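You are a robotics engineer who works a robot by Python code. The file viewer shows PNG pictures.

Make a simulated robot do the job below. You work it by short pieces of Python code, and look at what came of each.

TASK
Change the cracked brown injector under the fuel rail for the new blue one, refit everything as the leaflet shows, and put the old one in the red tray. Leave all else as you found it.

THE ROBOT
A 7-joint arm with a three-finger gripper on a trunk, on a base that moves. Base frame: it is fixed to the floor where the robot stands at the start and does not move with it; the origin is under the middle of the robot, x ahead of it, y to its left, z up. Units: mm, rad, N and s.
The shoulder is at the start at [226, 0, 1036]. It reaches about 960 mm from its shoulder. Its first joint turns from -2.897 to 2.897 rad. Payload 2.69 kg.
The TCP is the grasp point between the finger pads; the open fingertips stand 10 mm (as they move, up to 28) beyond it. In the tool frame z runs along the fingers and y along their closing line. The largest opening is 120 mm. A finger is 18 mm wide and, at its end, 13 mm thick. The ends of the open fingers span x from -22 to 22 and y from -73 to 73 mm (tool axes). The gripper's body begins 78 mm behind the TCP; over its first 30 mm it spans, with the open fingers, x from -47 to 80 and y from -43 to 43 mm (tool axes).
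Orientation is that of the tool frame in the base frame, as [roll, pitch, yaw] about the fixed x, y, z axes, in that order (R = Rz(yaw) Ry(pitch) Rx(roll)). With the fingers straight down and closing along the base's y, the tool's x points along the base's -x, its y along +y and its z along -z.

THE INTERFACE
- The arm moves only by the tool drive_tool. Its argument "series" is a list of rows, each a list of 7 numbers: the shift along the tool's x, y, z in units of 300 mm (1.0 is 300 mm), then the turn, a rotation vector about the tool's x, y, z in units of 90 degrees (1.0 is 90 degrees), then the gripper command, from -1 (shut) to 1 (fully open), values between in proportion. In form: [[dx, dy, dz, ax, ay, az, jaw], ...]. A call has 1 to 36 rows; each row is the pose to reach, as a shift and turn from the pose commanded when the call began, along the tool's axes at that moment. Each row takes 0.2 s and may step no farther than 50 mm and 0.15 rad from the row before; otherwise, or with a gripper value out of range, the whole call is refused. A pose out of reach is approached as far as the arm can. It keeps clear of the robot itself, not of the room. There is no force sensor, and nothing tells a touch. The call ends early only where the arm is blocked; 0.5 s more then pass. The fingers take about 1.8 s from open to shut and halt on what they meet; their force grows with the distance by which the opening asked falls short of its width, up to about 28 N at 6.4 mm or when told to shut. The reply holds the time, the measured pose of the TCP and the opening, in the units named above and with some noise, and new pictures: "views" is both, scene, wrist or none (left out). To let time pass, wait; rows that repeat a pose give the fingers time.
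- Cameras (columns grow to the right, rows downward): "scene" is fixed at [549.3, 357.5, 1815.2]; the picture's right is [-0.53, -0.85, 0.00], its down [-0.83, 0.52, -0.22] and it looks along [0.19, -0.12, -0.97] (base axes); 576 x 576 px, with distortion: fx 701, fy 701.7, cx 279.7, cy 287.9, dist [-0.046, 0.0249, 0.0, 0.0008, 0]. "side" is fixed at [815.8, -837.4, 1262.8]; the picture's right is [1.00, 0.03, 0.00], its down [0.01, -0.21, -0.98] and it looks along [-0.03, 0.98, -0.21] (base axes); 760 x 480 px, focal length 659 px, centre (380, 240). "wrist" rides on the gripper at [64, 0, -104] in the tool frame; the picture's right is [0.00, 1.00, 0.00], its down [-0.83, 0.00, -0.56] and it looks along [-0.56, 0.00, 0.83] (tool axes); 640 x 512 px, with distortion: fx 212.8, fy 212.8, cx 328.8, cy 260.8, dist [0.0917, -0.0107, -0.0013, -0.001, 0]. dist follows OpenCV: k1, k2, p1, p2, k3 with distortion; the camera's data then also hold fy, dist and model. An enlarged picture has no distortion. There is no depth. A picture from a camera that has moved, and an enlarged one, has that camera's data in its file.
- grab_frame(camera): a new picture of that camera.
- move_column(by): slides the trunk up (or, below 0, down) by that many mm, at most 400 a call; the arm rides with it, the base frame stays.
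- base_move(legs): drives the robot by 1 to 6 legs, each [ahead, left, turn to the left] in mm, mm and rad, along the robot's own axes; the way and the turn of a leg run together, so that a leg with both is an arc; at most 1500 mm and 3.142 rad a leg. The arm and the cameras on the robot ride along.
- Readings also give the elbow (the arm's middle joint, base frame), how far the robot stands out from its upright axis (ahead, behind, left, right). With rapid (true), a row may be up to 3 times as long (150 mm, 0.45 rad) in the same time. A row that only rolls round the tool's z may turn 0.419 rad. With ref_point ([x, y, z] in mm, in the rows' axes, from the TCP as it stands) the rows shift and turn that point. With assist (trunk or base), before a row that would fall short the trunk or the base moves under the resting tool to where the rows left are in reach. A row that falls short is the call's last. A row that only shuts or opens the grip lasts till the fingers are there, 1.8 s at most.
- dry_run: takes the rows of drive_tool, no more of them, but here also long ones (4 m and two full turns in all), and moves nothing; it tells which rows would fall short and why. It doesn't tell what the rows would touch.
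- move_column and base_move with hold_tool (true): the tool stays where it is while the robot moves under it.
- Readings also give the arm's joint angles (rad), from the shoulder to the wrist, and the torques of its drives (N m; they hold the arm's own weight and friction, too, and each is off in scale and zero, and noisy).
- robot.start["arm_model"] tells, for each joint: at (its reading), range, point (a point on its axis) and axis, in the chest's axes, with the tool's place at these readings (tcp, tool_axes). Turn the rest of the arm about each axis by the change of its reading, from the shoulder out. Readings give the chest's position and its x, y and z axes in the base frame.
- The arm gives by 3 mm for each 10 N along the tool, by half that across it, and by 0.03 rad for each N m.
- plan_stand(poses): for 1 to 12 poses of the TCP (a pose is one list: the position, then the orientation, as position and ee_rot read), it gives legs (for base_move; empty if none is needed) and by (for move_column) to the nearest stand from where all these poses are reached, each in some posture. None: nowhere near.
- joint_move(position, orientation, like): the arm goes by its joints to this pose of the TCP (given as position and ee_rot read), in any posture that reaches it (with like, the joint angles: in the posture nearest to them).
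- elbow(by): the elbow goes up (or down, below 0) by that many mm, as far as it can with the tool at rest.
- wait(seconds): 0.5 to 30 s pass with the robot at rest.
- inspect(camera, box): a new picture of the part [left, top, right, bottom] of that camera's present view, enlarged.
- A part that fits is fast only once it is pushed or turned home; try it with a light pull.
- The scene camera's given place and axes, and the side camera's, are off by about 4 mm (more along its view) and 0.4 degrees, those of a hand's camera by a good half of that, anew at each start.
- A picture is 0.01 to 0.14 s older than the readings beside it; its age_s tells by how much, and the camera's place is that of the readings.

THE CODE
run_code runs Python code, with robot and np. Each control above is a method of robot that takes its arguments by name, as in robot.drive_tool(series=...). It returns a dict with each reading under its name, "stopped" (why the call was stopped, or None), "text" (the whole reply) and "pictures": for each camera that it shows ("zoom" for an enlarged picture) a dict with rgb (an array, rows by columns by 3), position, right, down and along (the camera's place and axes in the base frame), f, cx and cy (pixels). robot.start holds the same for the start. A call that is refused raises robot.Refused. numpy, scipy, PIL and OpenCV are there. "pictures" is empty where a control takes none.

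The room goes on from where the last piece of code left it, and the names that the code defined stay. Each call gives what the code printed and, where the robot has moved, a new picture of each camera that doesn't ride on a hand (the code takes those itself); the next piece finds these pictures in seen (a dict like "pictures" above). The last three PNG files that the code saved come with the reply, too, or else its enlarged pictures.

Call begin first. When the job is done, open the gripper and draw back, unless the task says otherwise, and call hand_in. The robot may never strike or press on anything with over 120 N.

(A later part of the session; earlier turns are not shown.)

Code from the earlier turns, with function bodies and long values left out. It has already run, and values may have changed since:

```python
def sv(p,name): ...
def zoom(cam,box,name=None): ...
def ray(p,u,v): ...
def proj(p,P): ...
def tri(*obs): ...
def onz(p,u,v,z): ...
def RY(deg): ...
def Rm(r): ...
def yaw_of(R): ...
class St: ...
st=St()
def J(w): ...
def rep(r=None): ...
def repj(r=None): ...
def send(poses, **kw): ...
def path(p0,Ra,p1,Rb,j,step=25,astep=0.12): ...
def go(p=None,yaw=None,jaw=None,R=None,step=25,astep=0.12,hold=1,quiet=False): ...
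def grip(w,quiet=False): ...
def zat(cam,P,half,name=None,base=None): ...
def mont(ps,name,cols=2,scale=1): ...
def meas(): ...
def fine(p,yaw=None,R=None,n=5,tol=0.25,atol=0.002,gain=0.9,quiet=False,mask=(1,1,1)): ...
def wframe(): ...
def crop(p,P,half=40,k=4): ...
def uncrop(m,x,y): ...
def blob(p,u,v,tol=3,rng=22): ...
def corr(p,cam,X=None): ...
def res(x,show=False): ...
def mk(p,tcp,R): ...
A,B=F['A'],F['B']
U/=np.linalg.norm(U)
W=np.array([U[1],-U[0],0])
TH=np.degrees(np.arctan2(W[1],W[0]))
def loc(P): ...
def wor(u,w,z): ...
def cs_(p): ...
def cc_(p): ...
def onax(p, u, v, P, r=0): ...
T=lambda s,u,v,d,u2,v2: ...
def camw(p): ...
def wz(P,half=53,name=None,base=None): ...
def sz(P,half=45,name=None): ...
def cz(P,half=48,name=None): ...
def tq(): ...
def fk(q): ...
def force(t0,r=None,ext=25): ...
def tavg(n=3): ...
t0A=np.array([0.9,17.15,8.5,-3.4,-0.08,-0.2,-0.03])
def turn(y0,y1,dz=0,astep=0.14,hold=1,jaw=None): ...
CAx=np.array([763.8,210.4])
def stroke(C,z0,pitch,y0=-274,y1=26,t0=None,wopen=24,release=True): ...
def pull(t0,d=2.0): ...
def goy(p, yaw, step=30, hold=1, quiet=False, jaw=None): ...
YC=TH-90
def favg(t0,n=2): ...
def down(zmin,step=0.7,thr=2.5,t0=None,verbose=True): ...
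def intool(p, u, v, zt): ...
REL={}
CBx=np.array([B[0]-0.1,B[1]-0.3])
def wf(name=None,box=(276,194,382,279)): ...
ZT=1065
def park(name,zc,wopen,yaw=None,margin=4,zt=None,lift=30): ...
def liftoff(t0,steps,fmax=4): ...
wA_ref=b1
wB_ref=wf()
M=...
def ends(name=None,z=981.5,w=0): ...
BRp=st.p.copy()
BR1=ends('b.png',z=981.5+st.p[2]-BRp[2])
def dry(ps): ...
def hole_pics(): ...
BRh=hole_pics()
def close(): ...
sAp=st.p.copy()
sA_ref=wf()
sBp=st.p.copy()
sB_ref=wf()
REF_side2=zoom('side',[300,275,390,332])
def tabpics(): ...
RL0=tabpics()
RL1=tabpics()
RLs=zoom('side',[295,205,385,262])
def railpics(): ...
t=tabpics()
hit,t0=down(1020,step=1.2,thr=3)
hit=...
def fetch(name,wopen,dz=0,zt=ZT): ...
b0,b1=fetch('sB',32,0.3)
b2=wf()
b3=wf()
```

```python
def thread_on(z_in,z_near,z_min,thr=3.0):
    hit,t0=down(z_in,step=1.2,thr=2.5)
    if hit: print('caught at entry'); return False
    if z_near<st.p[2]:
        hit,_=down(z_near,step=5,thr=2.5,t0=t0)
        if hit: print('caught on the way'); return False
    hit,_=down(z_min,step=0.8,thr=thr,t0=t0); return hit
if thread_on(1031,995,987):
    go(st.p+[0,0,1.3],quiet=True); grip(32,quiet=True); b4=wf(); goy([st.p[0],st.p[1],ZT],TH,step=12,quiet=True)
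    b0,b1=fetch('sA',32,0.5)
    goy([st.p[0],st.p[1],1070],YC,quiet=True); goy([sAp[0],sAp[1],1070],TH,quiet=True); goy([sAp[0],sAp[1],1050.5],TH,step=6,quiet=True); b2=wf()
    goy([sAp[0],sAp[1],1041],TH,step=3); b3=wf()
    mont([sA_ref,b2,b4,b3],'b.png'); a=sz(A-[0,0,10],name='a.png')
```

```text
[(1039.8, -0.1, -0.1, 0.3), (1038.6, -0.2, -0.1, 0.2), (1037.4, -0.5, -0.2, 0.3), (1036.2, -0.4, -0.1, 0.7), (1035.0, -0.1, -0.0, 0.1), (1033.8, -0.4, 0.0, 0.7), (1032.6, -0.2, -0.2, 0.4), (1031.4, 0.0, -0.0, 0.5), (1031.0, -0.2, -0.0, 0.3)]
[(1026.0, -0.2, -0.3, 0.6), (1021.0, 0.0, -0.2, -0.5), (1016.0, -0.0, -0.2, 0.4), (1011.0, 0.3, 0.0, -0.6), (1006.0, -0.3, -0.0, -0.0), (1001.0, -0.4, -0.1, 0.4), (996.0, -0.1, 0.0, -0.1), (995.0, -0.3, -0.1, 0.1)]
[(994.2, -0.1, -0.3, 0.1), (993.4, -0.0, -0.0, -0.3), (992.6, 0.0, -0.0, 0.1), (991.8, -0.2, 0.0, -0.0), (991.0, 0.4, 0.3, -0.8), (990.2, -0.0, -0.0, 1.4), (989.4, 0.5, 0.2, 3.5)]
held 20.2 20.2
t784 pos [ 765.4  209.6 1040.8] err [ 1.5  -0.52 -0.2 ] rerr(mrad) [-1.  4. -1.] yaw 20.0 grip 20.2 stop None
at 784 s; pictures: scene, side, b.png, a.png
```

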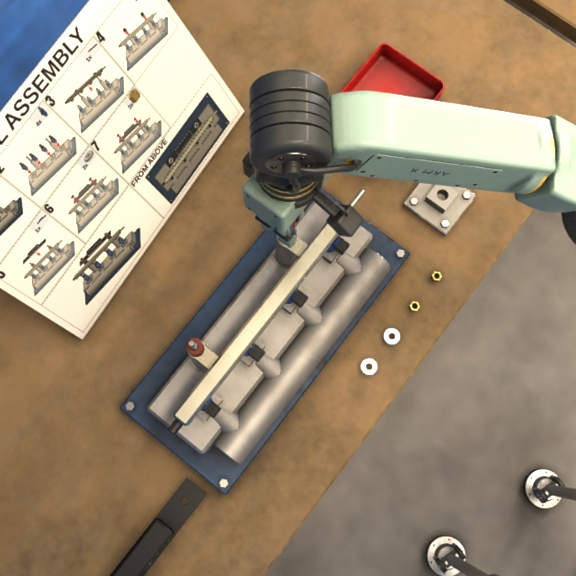

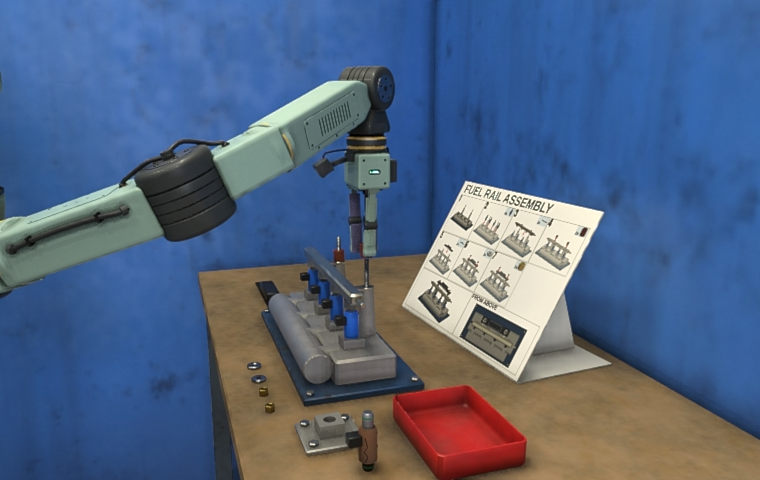

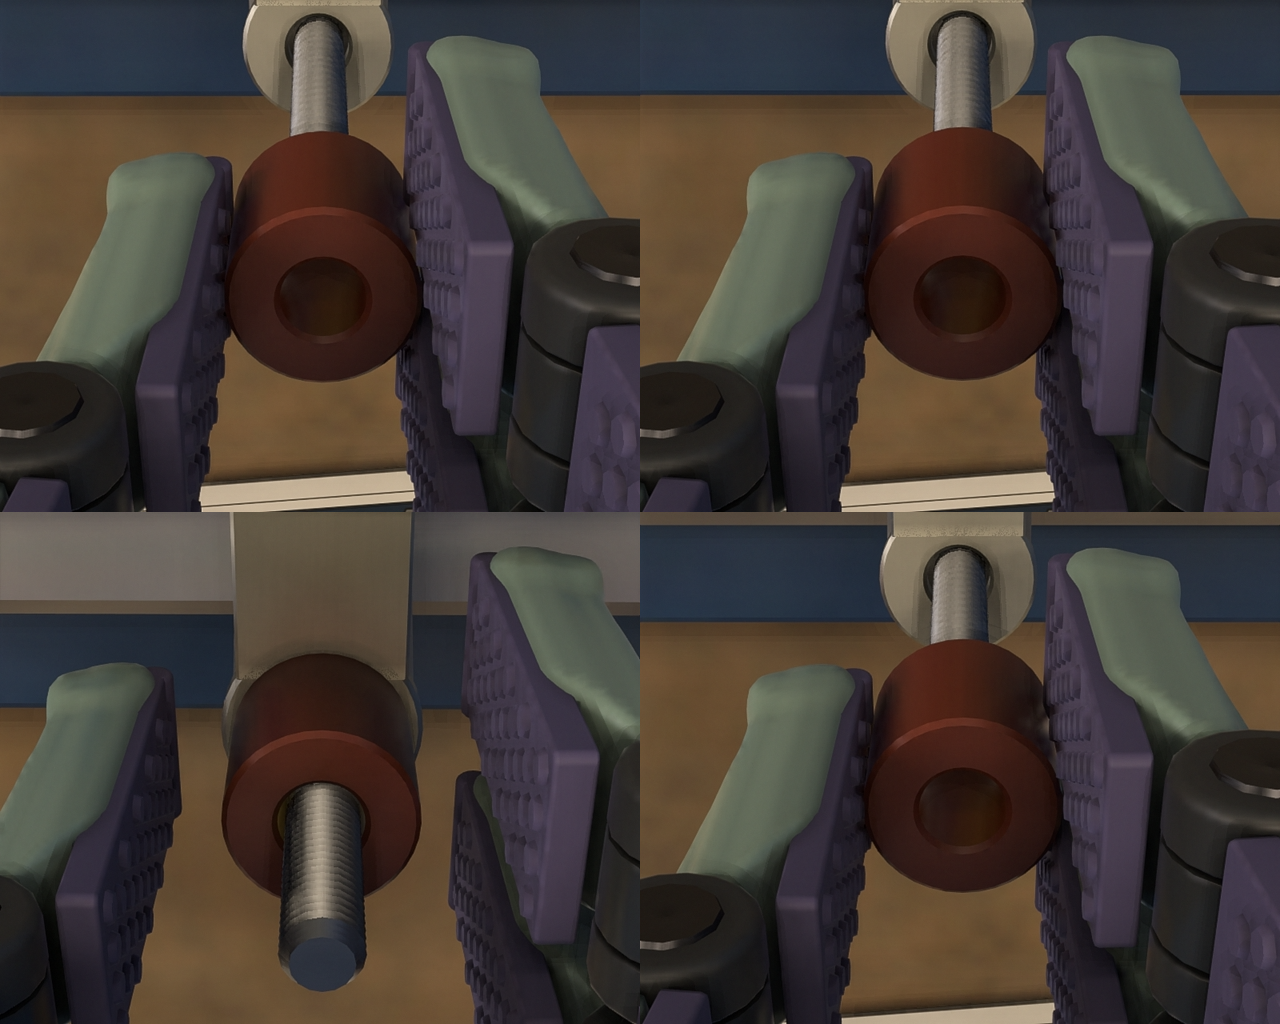

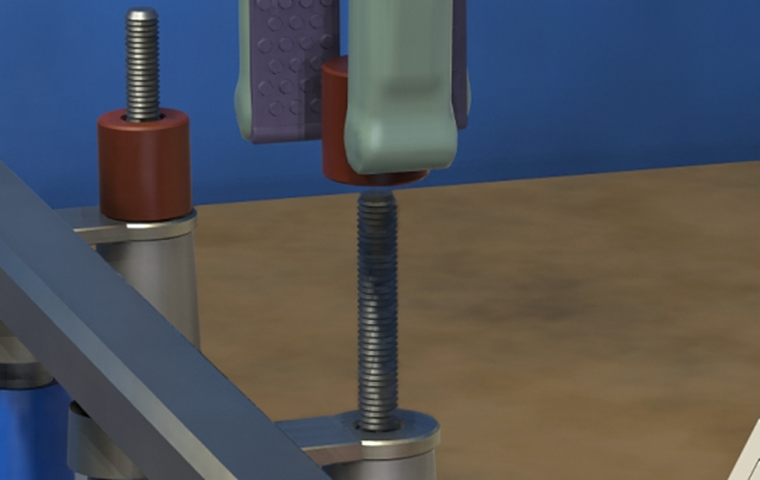

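```python
go(st.p+0.3*W,quiet=True)
if thread_on(1031,995,987):
    go(st.p+[0,0,1.3],quiet=True); grip(32,quiet=True); b4=wf(); goy([st.p[0],st.p[1],ZT],TH,step=12,quiet=True)
    fetch('br',44,0.0)
    goy([st.p[0],st.p[1],1070],YC,step=20,quiet=True); goy([BRp[0],BRp[1],1070],YC,step=20,quiet=True); goy([BRp[0],BRp[1],1047],YC,step=6,quiet=True); h2=hole_pics()
    goy([BRp[0],BRp[1],1042.5],YC,step=2); h=hole_pics()
    mont([*BRh,*h],'b.png'); mont([BR1[1],h2[1]],'c.png'); a=sz(M+[0,0,1000],half=60,name='a.png')
```

```text
[(1039.8, -0.1, 0.1, -0.2), (1038.6, -0.4, 0.1, 0.6), (1037.4, 0.0, 0.1, 0.2), (1036.2, -0.1, 0.1, 0.6), (1035.0, -0.2, -0.4, 0.1), (1033.8, -0.0, -0.1, 0.9), (1032.6, 0.0, -0.0, 0.5), (1031.4, 0.1, 0.3, 0.3), (1031.0, -0.1, 0.1, -0.4)]
[(1026.0, -0.3, -0.2, 0.2), (1021.0, 0.2, 0.7, -0.8), (1016.0, -0.2, -0.0, 0.0), (1011.0, 0.0, 0.0, 0.6), (1006.0, -0.0, 0.2, 0.2), (1001.0, -0.4, 0.0, 0.2), (996.0, -0.2, 0.0, -0.0), (995.0, -0.2, 0.1, 0.3)]
[(994.2, 0.0, 0.2, -0.5), (993.4, 0.0, 0.1, -0.4), (992.6, 0.1, 0.2, -0.4), (991.8, -0.2, 0.0, -0.1), (991.0, 0.1, 0.1, -0.7), (990.2, 0.0, 0.4, 0.9), (989.4, 0.4, 0.1, 3.5)]
held 30.3 30.3
t823 pos [ 733.4  294.5 1040.2] err [ 0.38 -0.39 -2.3 ] rerr(mrad) [-1.  1.  2.] yaw -69.9 grip 30.3 stop None
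at 823 s; pictures: scene, side, b.png, c.png, a.png
```

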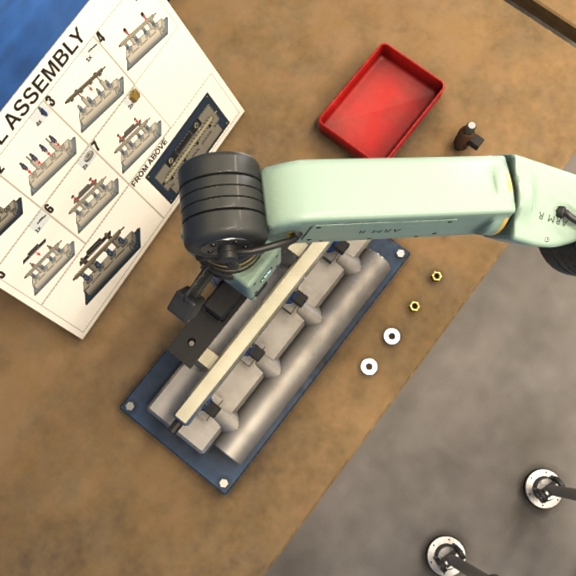

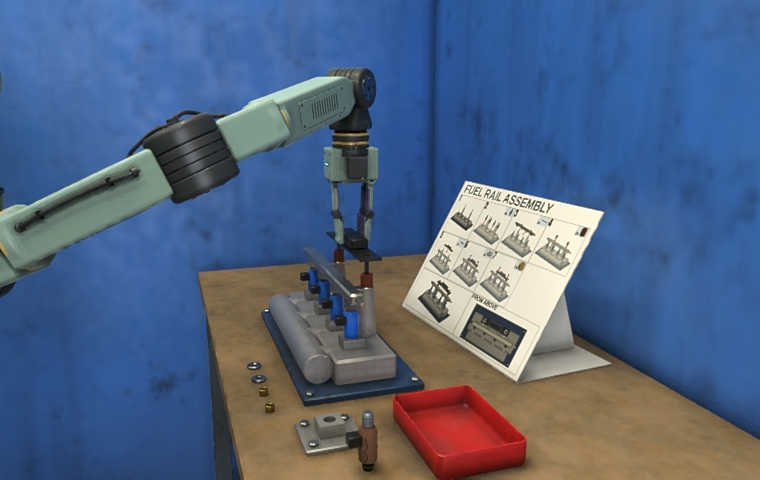

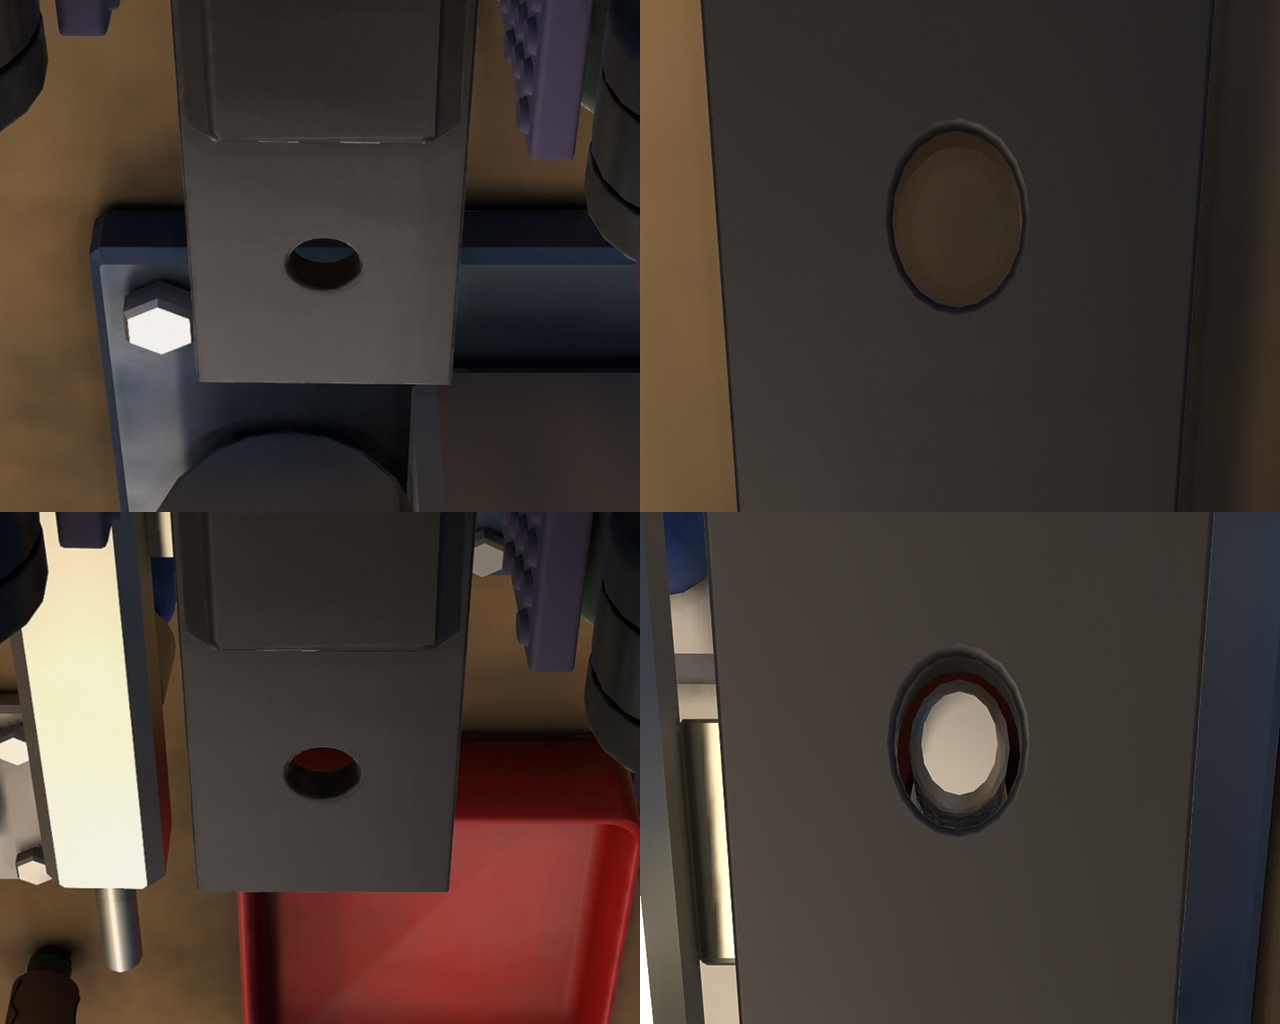

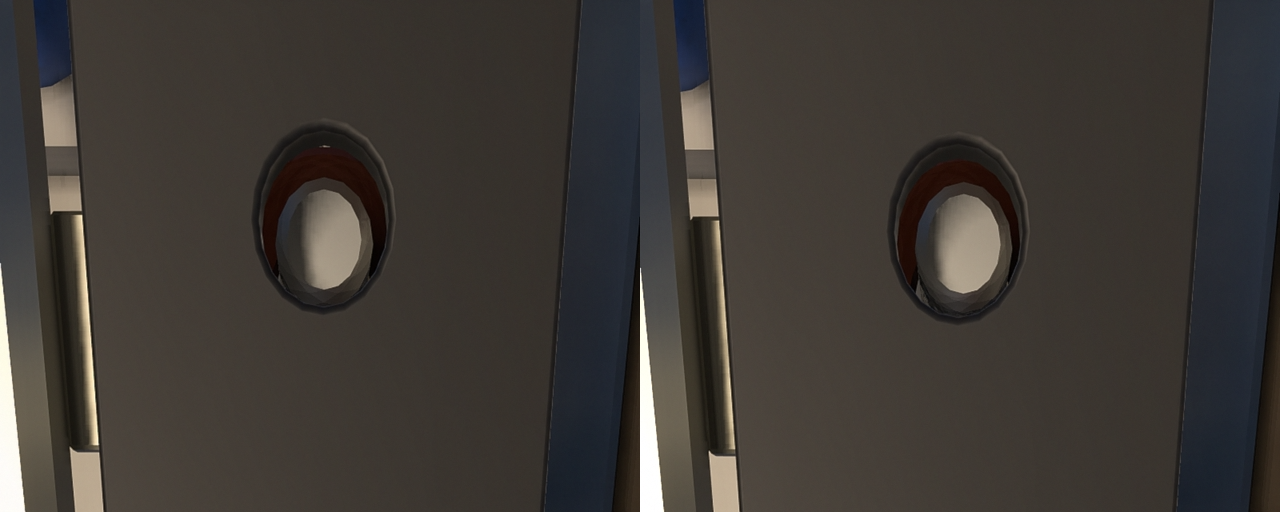

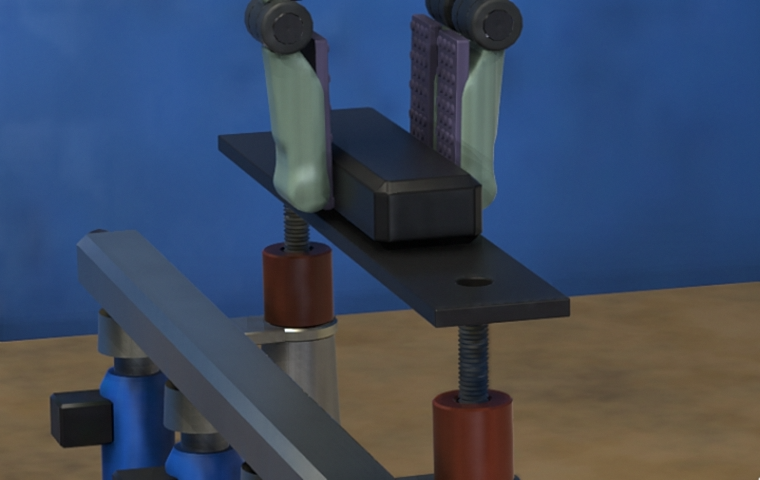

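```python
go(st.p+0.5*U,quiet=True)
if thread_on(1033,1019,1010,thr=4):
    h=hole_pics(); go(st.p+[0,0,1.3],quiet=True); grip(44,quiet=True); mont([*h,*hole_pics()],'c.png'); goy([st.p[0],st.p[1],ZT],YC,step=12,quiet=True)
    print(REL['wB'],REL['wA'])
    b0,b1=fetch('wB',32,-0.2)
    wBp=np.array([*CBx,0])-0.4*W
    goy([st.p[0],st.p[1],ZT],YC,quiet=True); goy([wBp[0],wBp[1],ZT],YC,quiet=True); goy([wBp[0],wBp[1],1041.2],YC,step=6,quiet=True); b2=wf()
    goy([wBp[0],wBp[1],1036.5],YC,step=2); b3=wf()
    mont([wB_ref,b2,b0,b3],'b.png'); a=sz(B,name='a.png')
```

```text
[(1041.3, 0.0, 0.0, 0.1), (1040.1, -0.2, 0.1, 0.2), (1038.9, -0.4, -0.0, 0.4), (1037.7, -0.2, -0.1, 0.8), (1036.5, -0.2, 0.0, 0.2), (1035.3, -0.4, 0.0, 0.6), (1034.1, -0.3, 0.1, 0.2), (1033.0, -0.5, 0.1, 0.6)]
[(1028.0, 0.1, 0.2, -0.2), (1023.0, -0.2, 0.2, -0.4), (1019.0, -0.1, 0.0, 0.8)]
[(1018.2, 0.3, 0.2, -1.4), (1017.4, -0.4, -0.0, 0.4), (1016.6, -0.2, -0.1, 0.5), (1015.8, -0.0, 0.2, 0.9), (1015.0, 0.1, 0.2, 2.7), (1014.2, 0.5, 0.2, 4.3)]
(array([574.71, 189.62, 850.3 ]), np.float64(-69.96865918365728)) (array([593.55, 137.94, 848.8 ]), np.float64(-69.96865918365728))
held 23.0 23.0
t854 pos [ 702.5  379.3 1035.3] err [ 0.64  0.06 -1.2 ] rerr(mrad) [2. 0. 3.] yaw -69.8 grip 23.0 stop None
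at 854 s; pictures: scene, side, c.png, b.png, a.png
```

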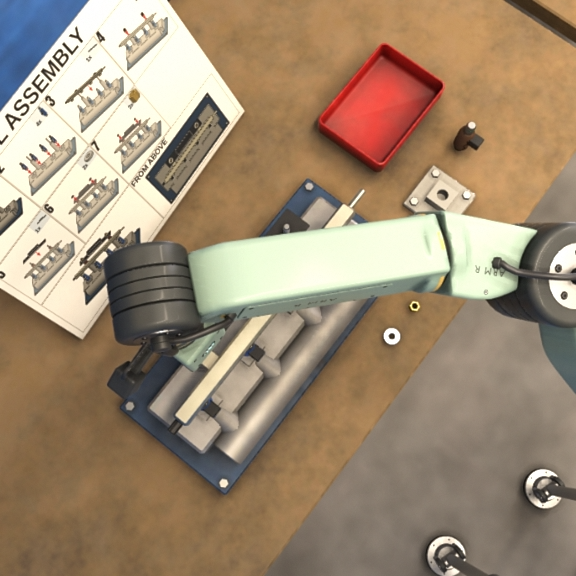

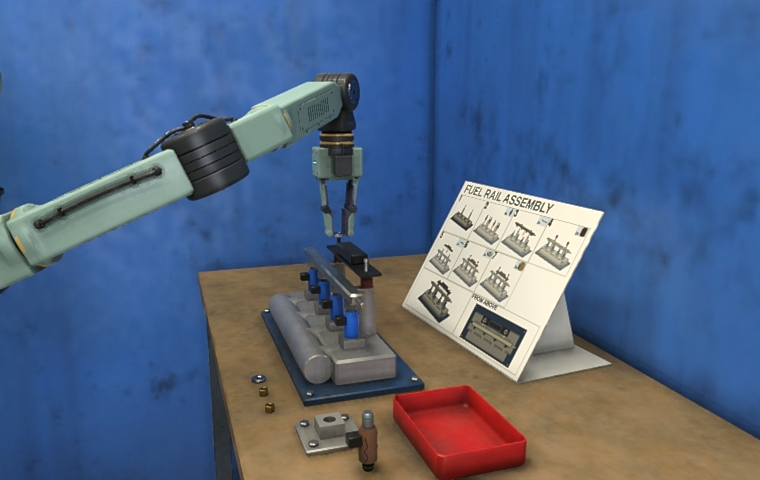

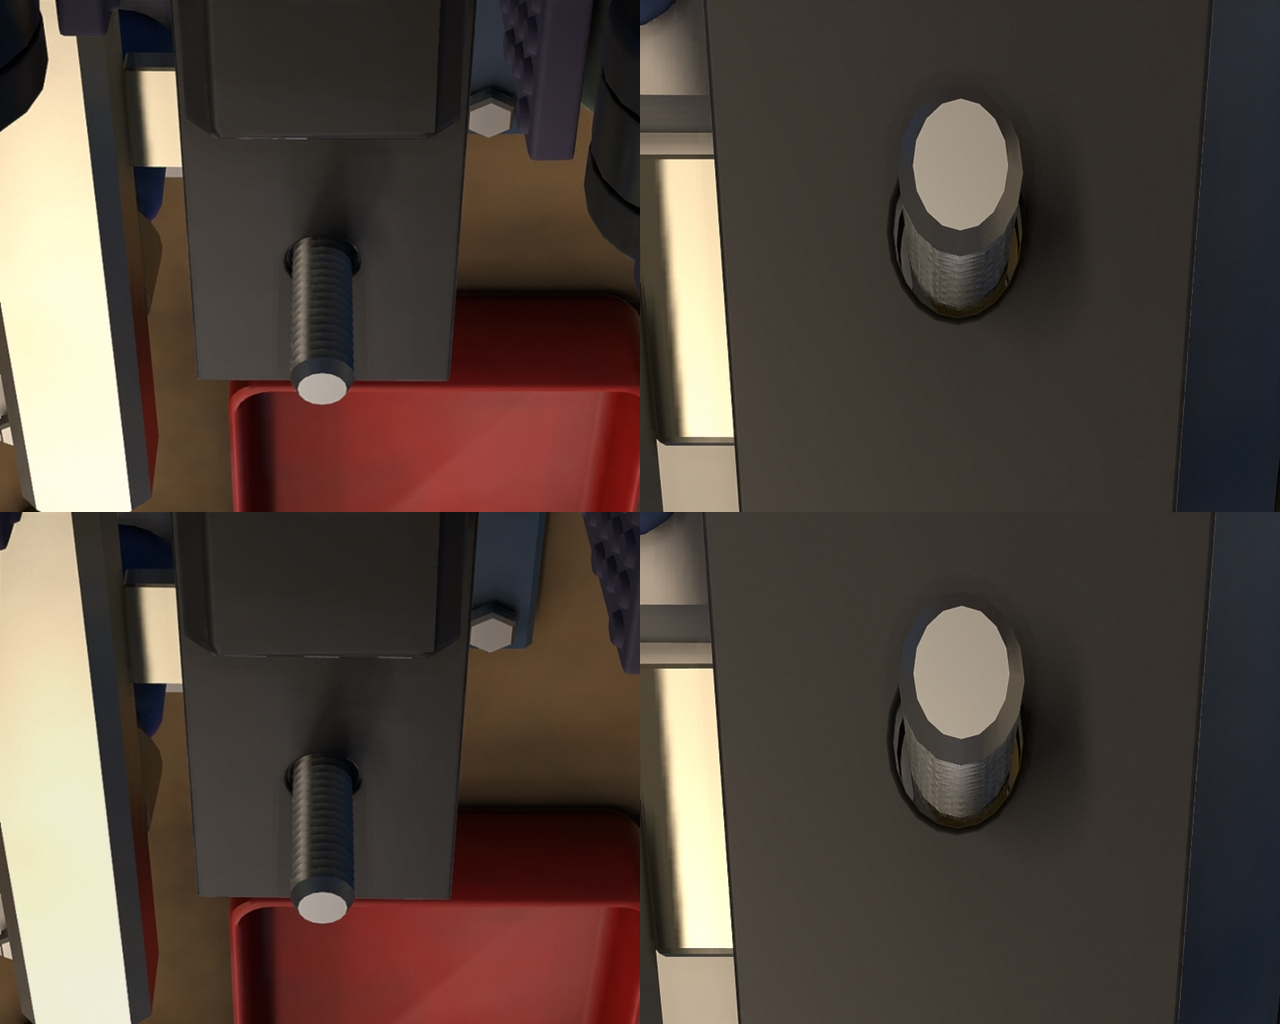

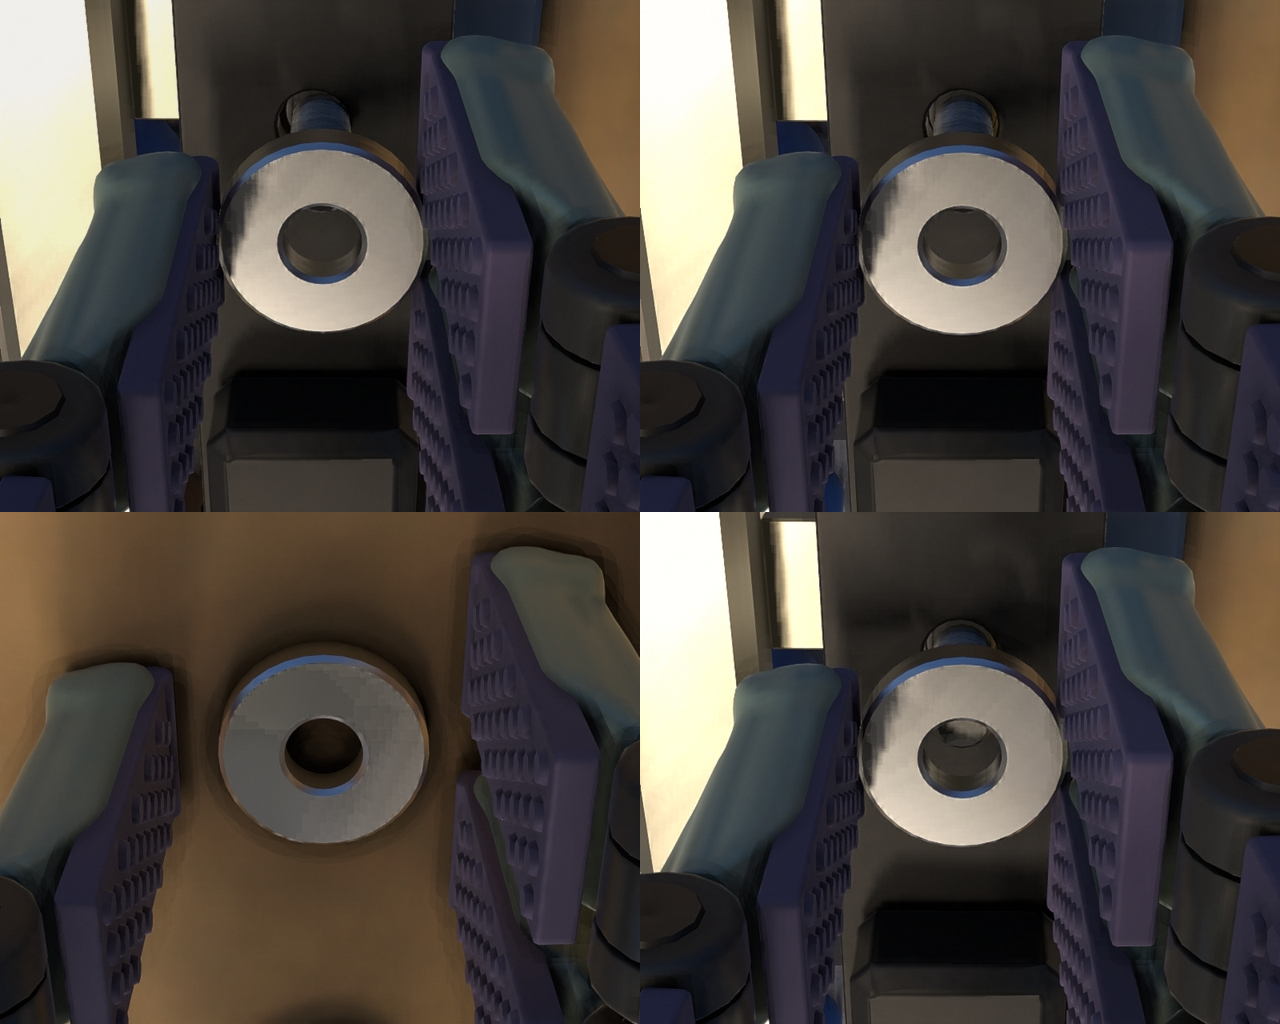

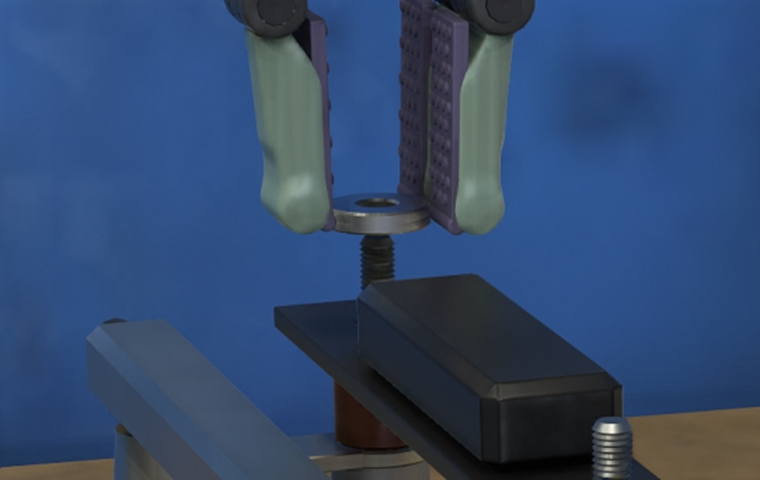

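```python
if thread_on(1028,1016,1011,thr=2.0):
    go(st.p+[0,0,1.3],quiet=True); grip(29,quiet=True); b4=wf(); goy([st.p[0],st.p[1],ZT],YC,step=10,quiet=True)
    b0,b1=fetch('wA',32,0.6)
    wAp=np.array([*CAx,0])-0.5*W
    goy([st.p[0],st.p[1],ZT],YC,quiet=True); goy([wAp[0],wAp[1],ZT],YC,quiet=True); goy([wAp[0],wAp[1],1041.1],YC,step=6,quiet=True); b2=wf()
    goy([wAp[0],wAp[1],1036.5],YC,step=2); b3=wf()
    mont([wA_ref,b2,b4,b3],'b.png'); a=sz(A,name='a.png')
```

```text
[(1035.3, -0.2, -0.1, 1.0), (1034.1, -0.2, 0.1, -0.1), (1032.9, -0.0, 0.0, -0.1), (1031.7, -0.1, 0.1, 0.0), (1030.5, 0.2, 0.1, 0.4), (1029.3, -0.2, -0.1, 0.6), (1028.1, -0.2, -0.2, 0.3), (1028.0, -0.0, 0.0, -0.7)]
[(1023.0, -0.1, -0.1, -0.2), (1018.0, -0.3, -0.1, 0.1), (1016.0, -0.1, 0.1, -0.1)]
[(1015.2, -0.0, -0.1, -0.0), (1014.4, 0.1, 0.2, -0.2), (1013.6, 0.1, -0.1, -0.5), (1012.8, 0.6, 0.2, 1.9), (1012.0, 0.9, 0.3, 3.9)]
held 22.8 22.8
t884 pos [ 764.2  209.8 1035. ] err [ 0.87 -0.43 -1.5 ] rerr(mrad) [-1.  0.  1.] yaw -69.9 grip 22.9 stop None
at 884 s; pictures: scene, side, b.png, a.png
```

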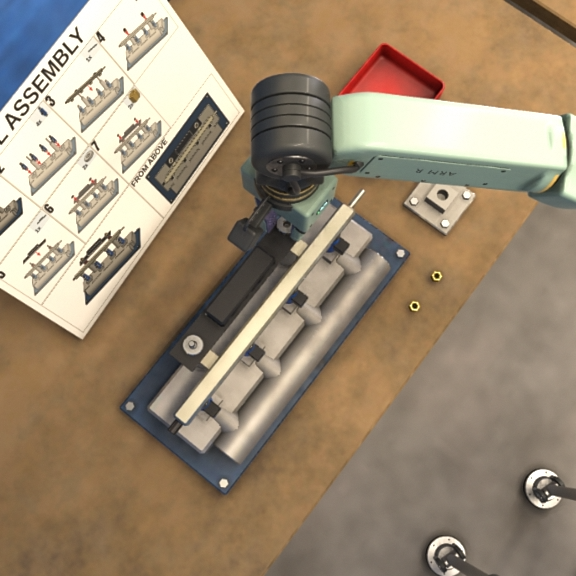

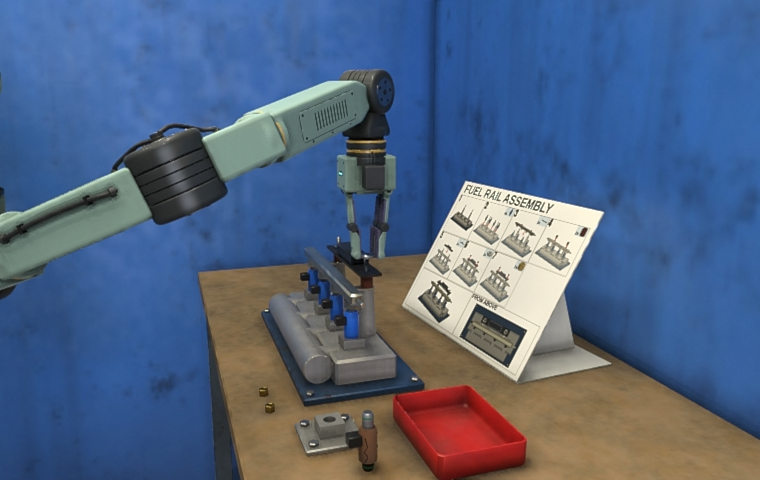

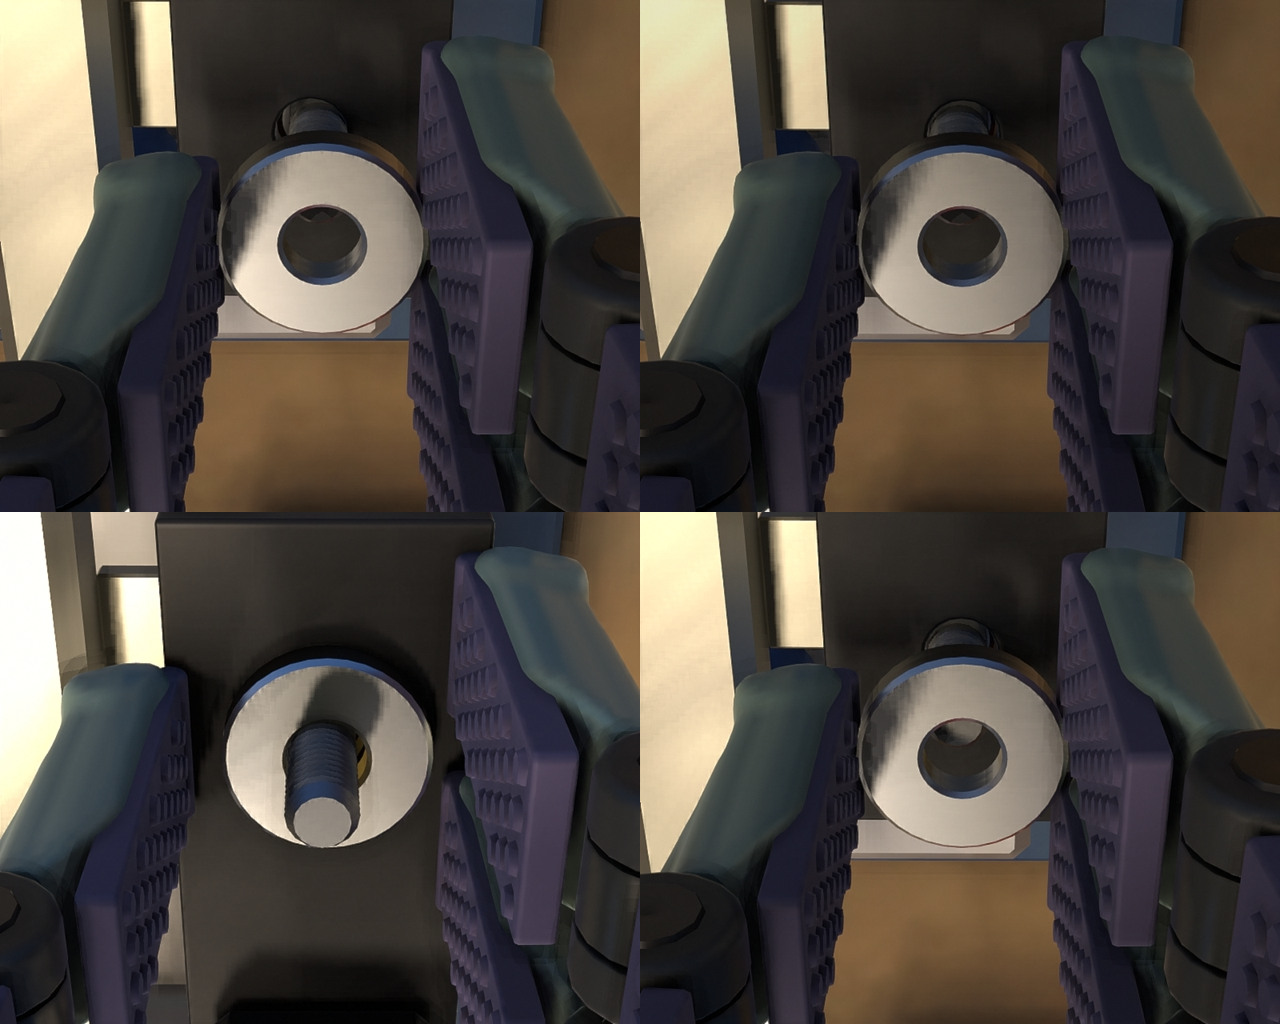

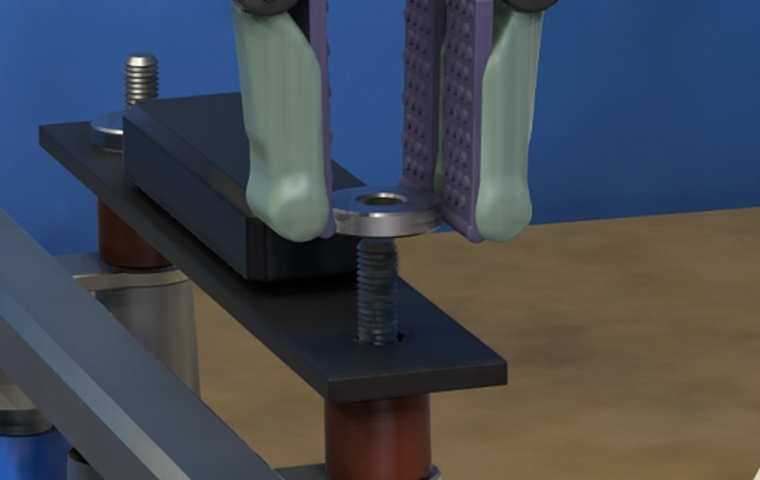

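```python
go(st.p-0.25*W,quiet=True)
if thread_on(1028,1016,1011,thr=2.0):
    go(st.p+[0,0,1.3],quiet=True); grip(29,quiet=True); b4=wf(); goy([st.p[0],st.p[1],ZT],YC,step=10,quiet=True)
    b0,b1=fetch('nutA',24,0.0)
    goy([st.p[0],st.p[1],ZT],YC,quiet=True); goy([*CAx,ZT],26,quiet=True); goy([*CAx,1045],26,step=6,quiet=True); b2=wf()
    goy([*CAx,1038.5],26,step=2); b3=wf()
    mont([b4,b0,b2,b3],'b.png'); a=sz(A,name='a.png')
```

```text
[(1035.3, -0.3, -0.0, 0.7), (1034.1, 0.2, -0.0, 0.1), (1032.9, -0.1, -0.1, 0.2), (1031.7, 0.3, 0.1, 0.4), (1030.5, 0.3, 0.1, 0.2), (1029.3, -0.0, 0.0, 0.1), (1028.1, 0.0, 0.1, 0.3), (1028.0, 0.1, 0.0, -0.3)]
[(1023.0, -0.1, -0.2, -0.0), (1018.0, 0.0, -0.1, -0.7), (1016.0, -0.2, 0.1, -0.2)]
[(1015.2, -0.1, -0.2, 0.2), (1014.4, -0.2, 0.1, -0.5), (1013.6, 0.0, -0.1, 0.3), (1012.8, 0.2, 0.0, 1.1), (1012.0, 0.6, 0.1, 2.5)]
held 11.7 11.7
t916 pos [ 765.5  211.4 1036.5] err [ 1.7  1.  -2. ] rerr(mrad) [-1.  3.  2.] yaw 26.1 grip 11.6 stop None
at 916 s; pictures: scene, side, b.png, a.png
```

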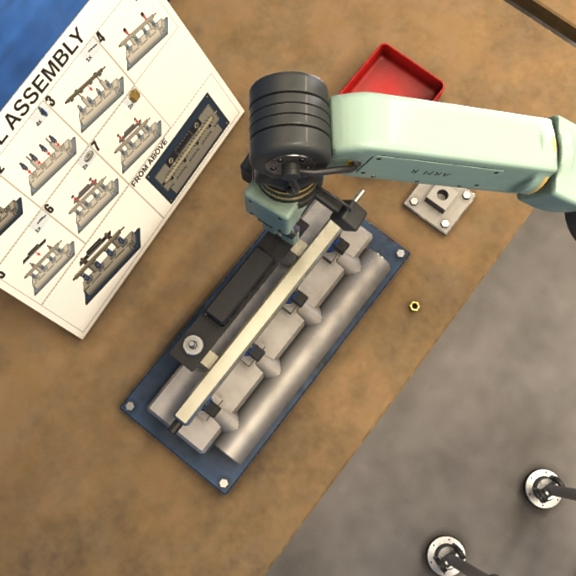

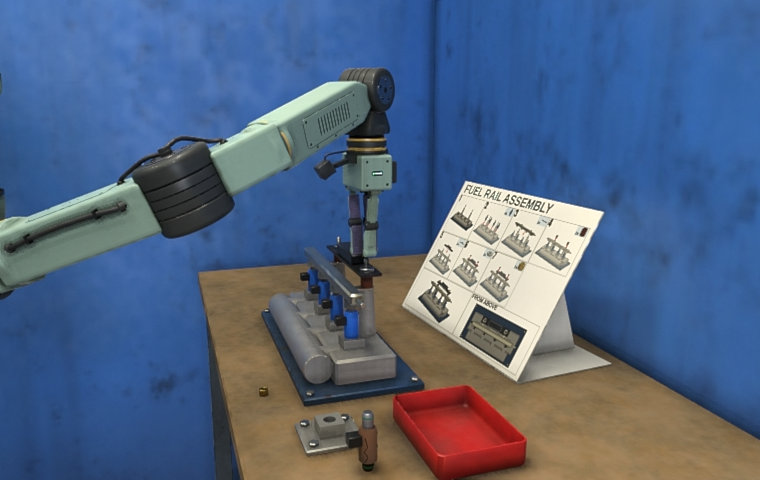

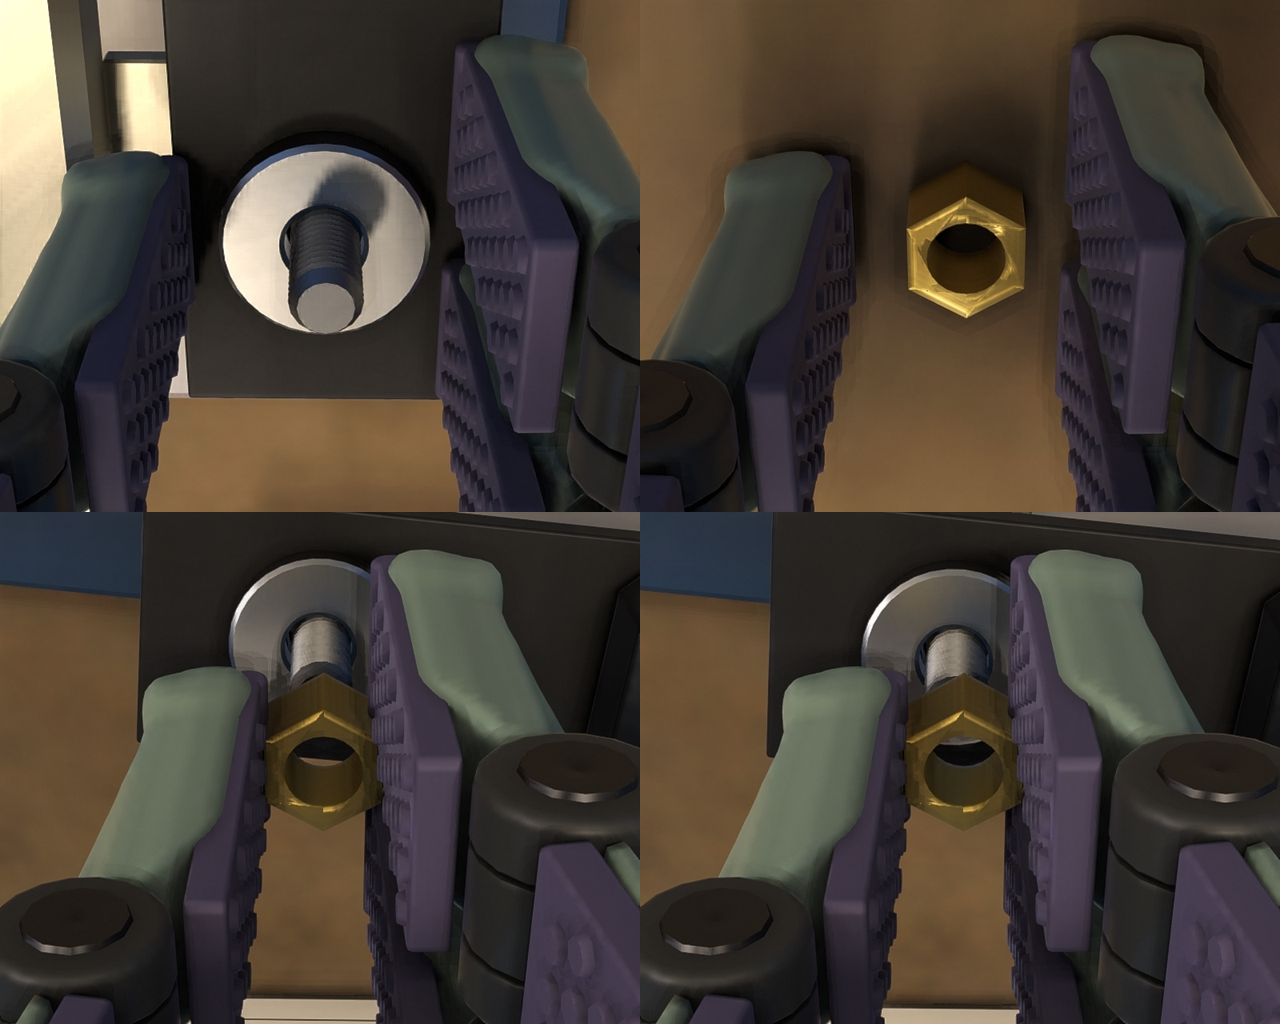

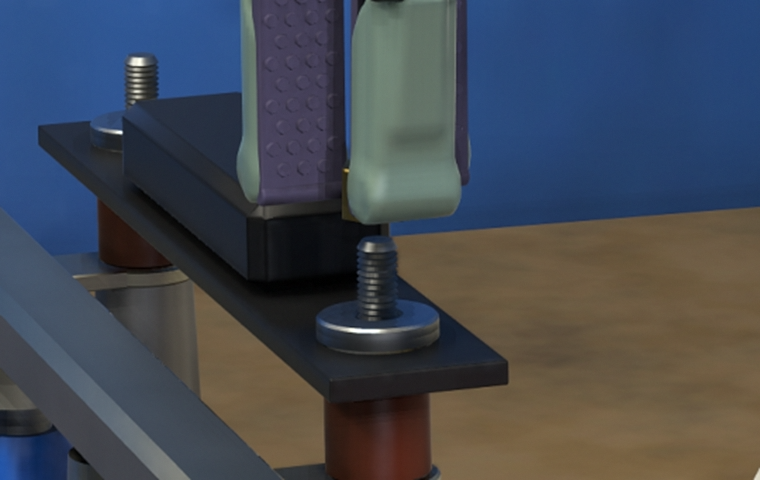

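```python
go(st.p-0.7*st.R[:,1],quiet=True); b0=wf()
hit,t0=down(1021,step=0.8,thr=2.5); print(st.p); b1=wf(); mont([b0,b1],'b.png'); a=sz(A,name='a.png')
```

```text
[(1037.7, -0.1, -0.0, 0.2), (1036.9, -0.4, 0.1, 0.8), (1036.1, -0.1, 0.1, -0.1), (1035.3, -0.1, 0.1, 0.7), (1034.5, -0.3, -0.1, 0.8), (1033.7, 0.0, -0.1, -0.0), (1032.9, -0.0, -0.1, 0.6), (1032.1, -0.1, -0.0, 0.7), (1031.3, -0.4, 0.0, 0.9), (1030.5, -0.0, 0.2, -0.2), (1029.7, -0.1, 0.0, 0.6), (1028.9, -0.1, 0.1, 0.2), (1028.1, -0.1, 0.0, 0.6), (1027.3, 0.0, 0.1, -0.3), (1026.5, 0.2, 0.0, 0.5), (1025.7, -0.4, -0.0, 0.9), (1024.9, 0.0, 0.1, -0.0), (1024.1, 0.3, 0.3, 0.3), (1023.3, 0.6, 0.1, 2.2), (1022.5, 1.0, 0.2, 4.4)]
[ 764.11  209.77 1022.5 ]
at 930 s; pictures: scene, side, b.png, a.png
```

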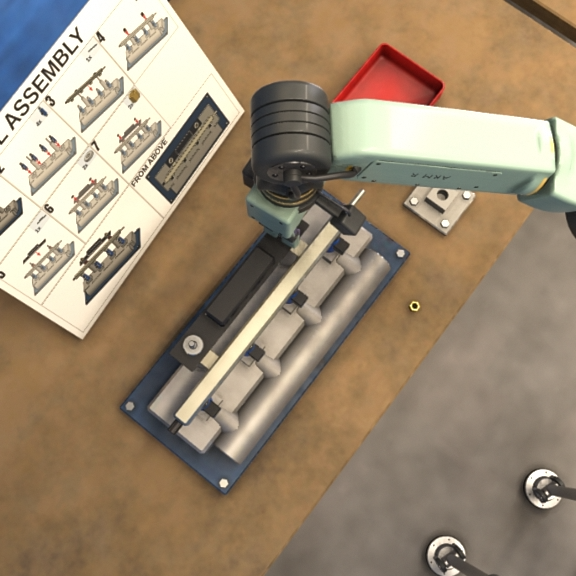

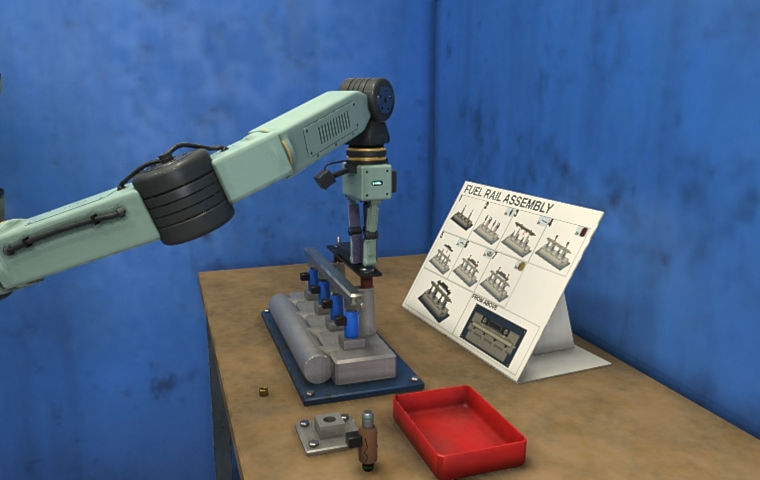

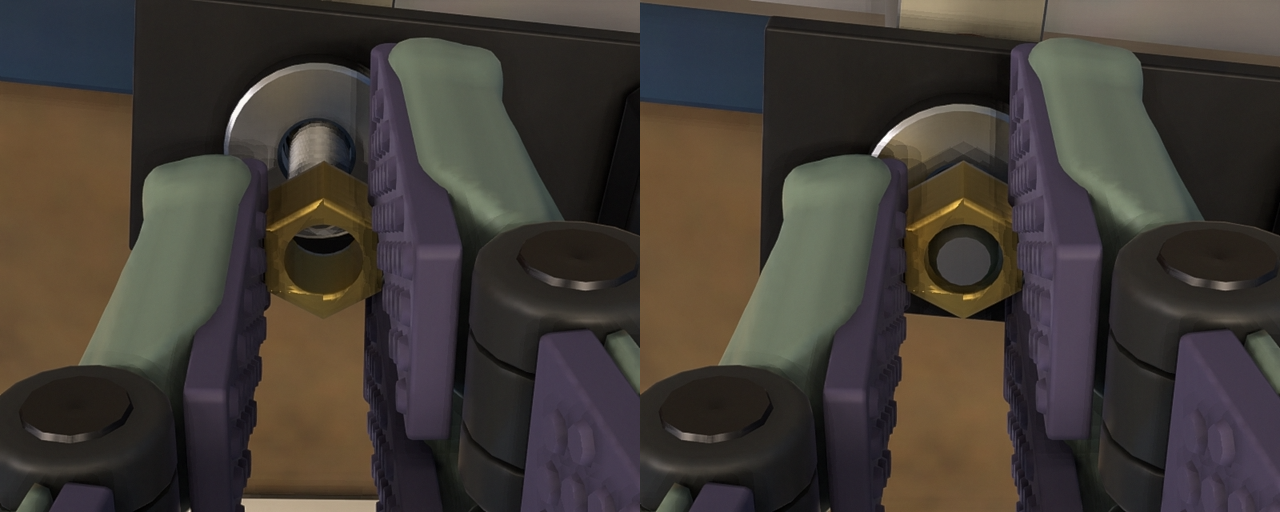

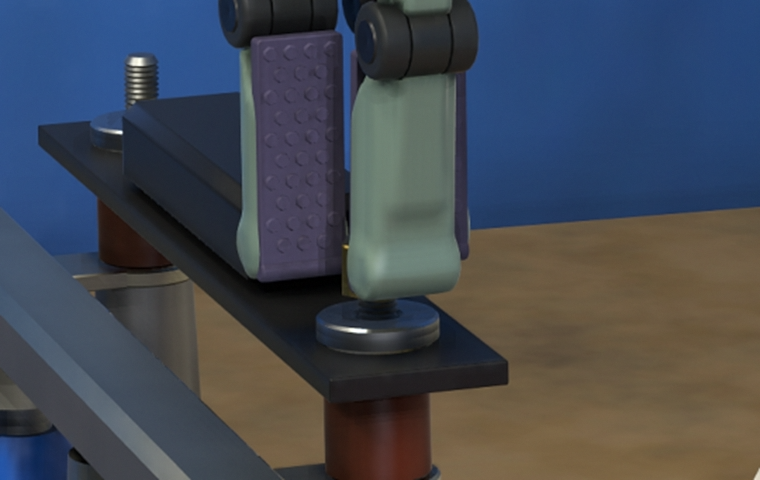

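```python
def turnc(C,y1,dz=0,astep=0.14,hold=1,off=0.45):
    y0=st.yaw; n=max(1,int(np.ceil(abs(np.radians(y1-y0))/astep))); z0=st.p[2]
    ps=[]
    for k in range(1,n+1):
        R=RY(y0+(y1-y0)*k/n); ps.append((np.array([C[0],C[1],z0+dz*k/n])-off*R[:,1],R,st.jaw))
    ps+=[ps[-1]]*hold; m=min(36,int(2.9/astep))
    for i in range(0,len(ps),m):
        r=send(ps[i:i+m])
        if r['stopped']: raise RuntimeError('stopped')
    st.yaw=y1
go(st.p+[0,0,0.5],quiet=True); inA=0
for y in [-34,-94,-154,-214,-274]:
    turnc(CAx,y,-1.25/6); inA+=60; print(y,st.r['grip_width'],force(t0A),tq()[6])
p=st.p.copy(); go(p+[0,0,3.5],quiet=True,hold=2); print('pull',favg(t0A,3)); b0=wf(); go(p+[0,0,1.0],quiet=True); b1=wf(); mont([b0,b1],'b.png'); a=sz(A,name='a.png')
```

```text
-34 11.6 [ 0.8 -0.2  2.3] -0.02
-94 11.6 [ 0.1 -0.   3.1] -0.01
-154 11.6 [0.4 0.3 3.2] 0.01
-214 11.6 [1.3 0.3 3.9] 0.03
-274 11.6 [1.4 0.  3.8] -0.05
pull [-1.1   0.07 -3.83]
at 942 s; pictures: scene, side, b.png, a.png
```

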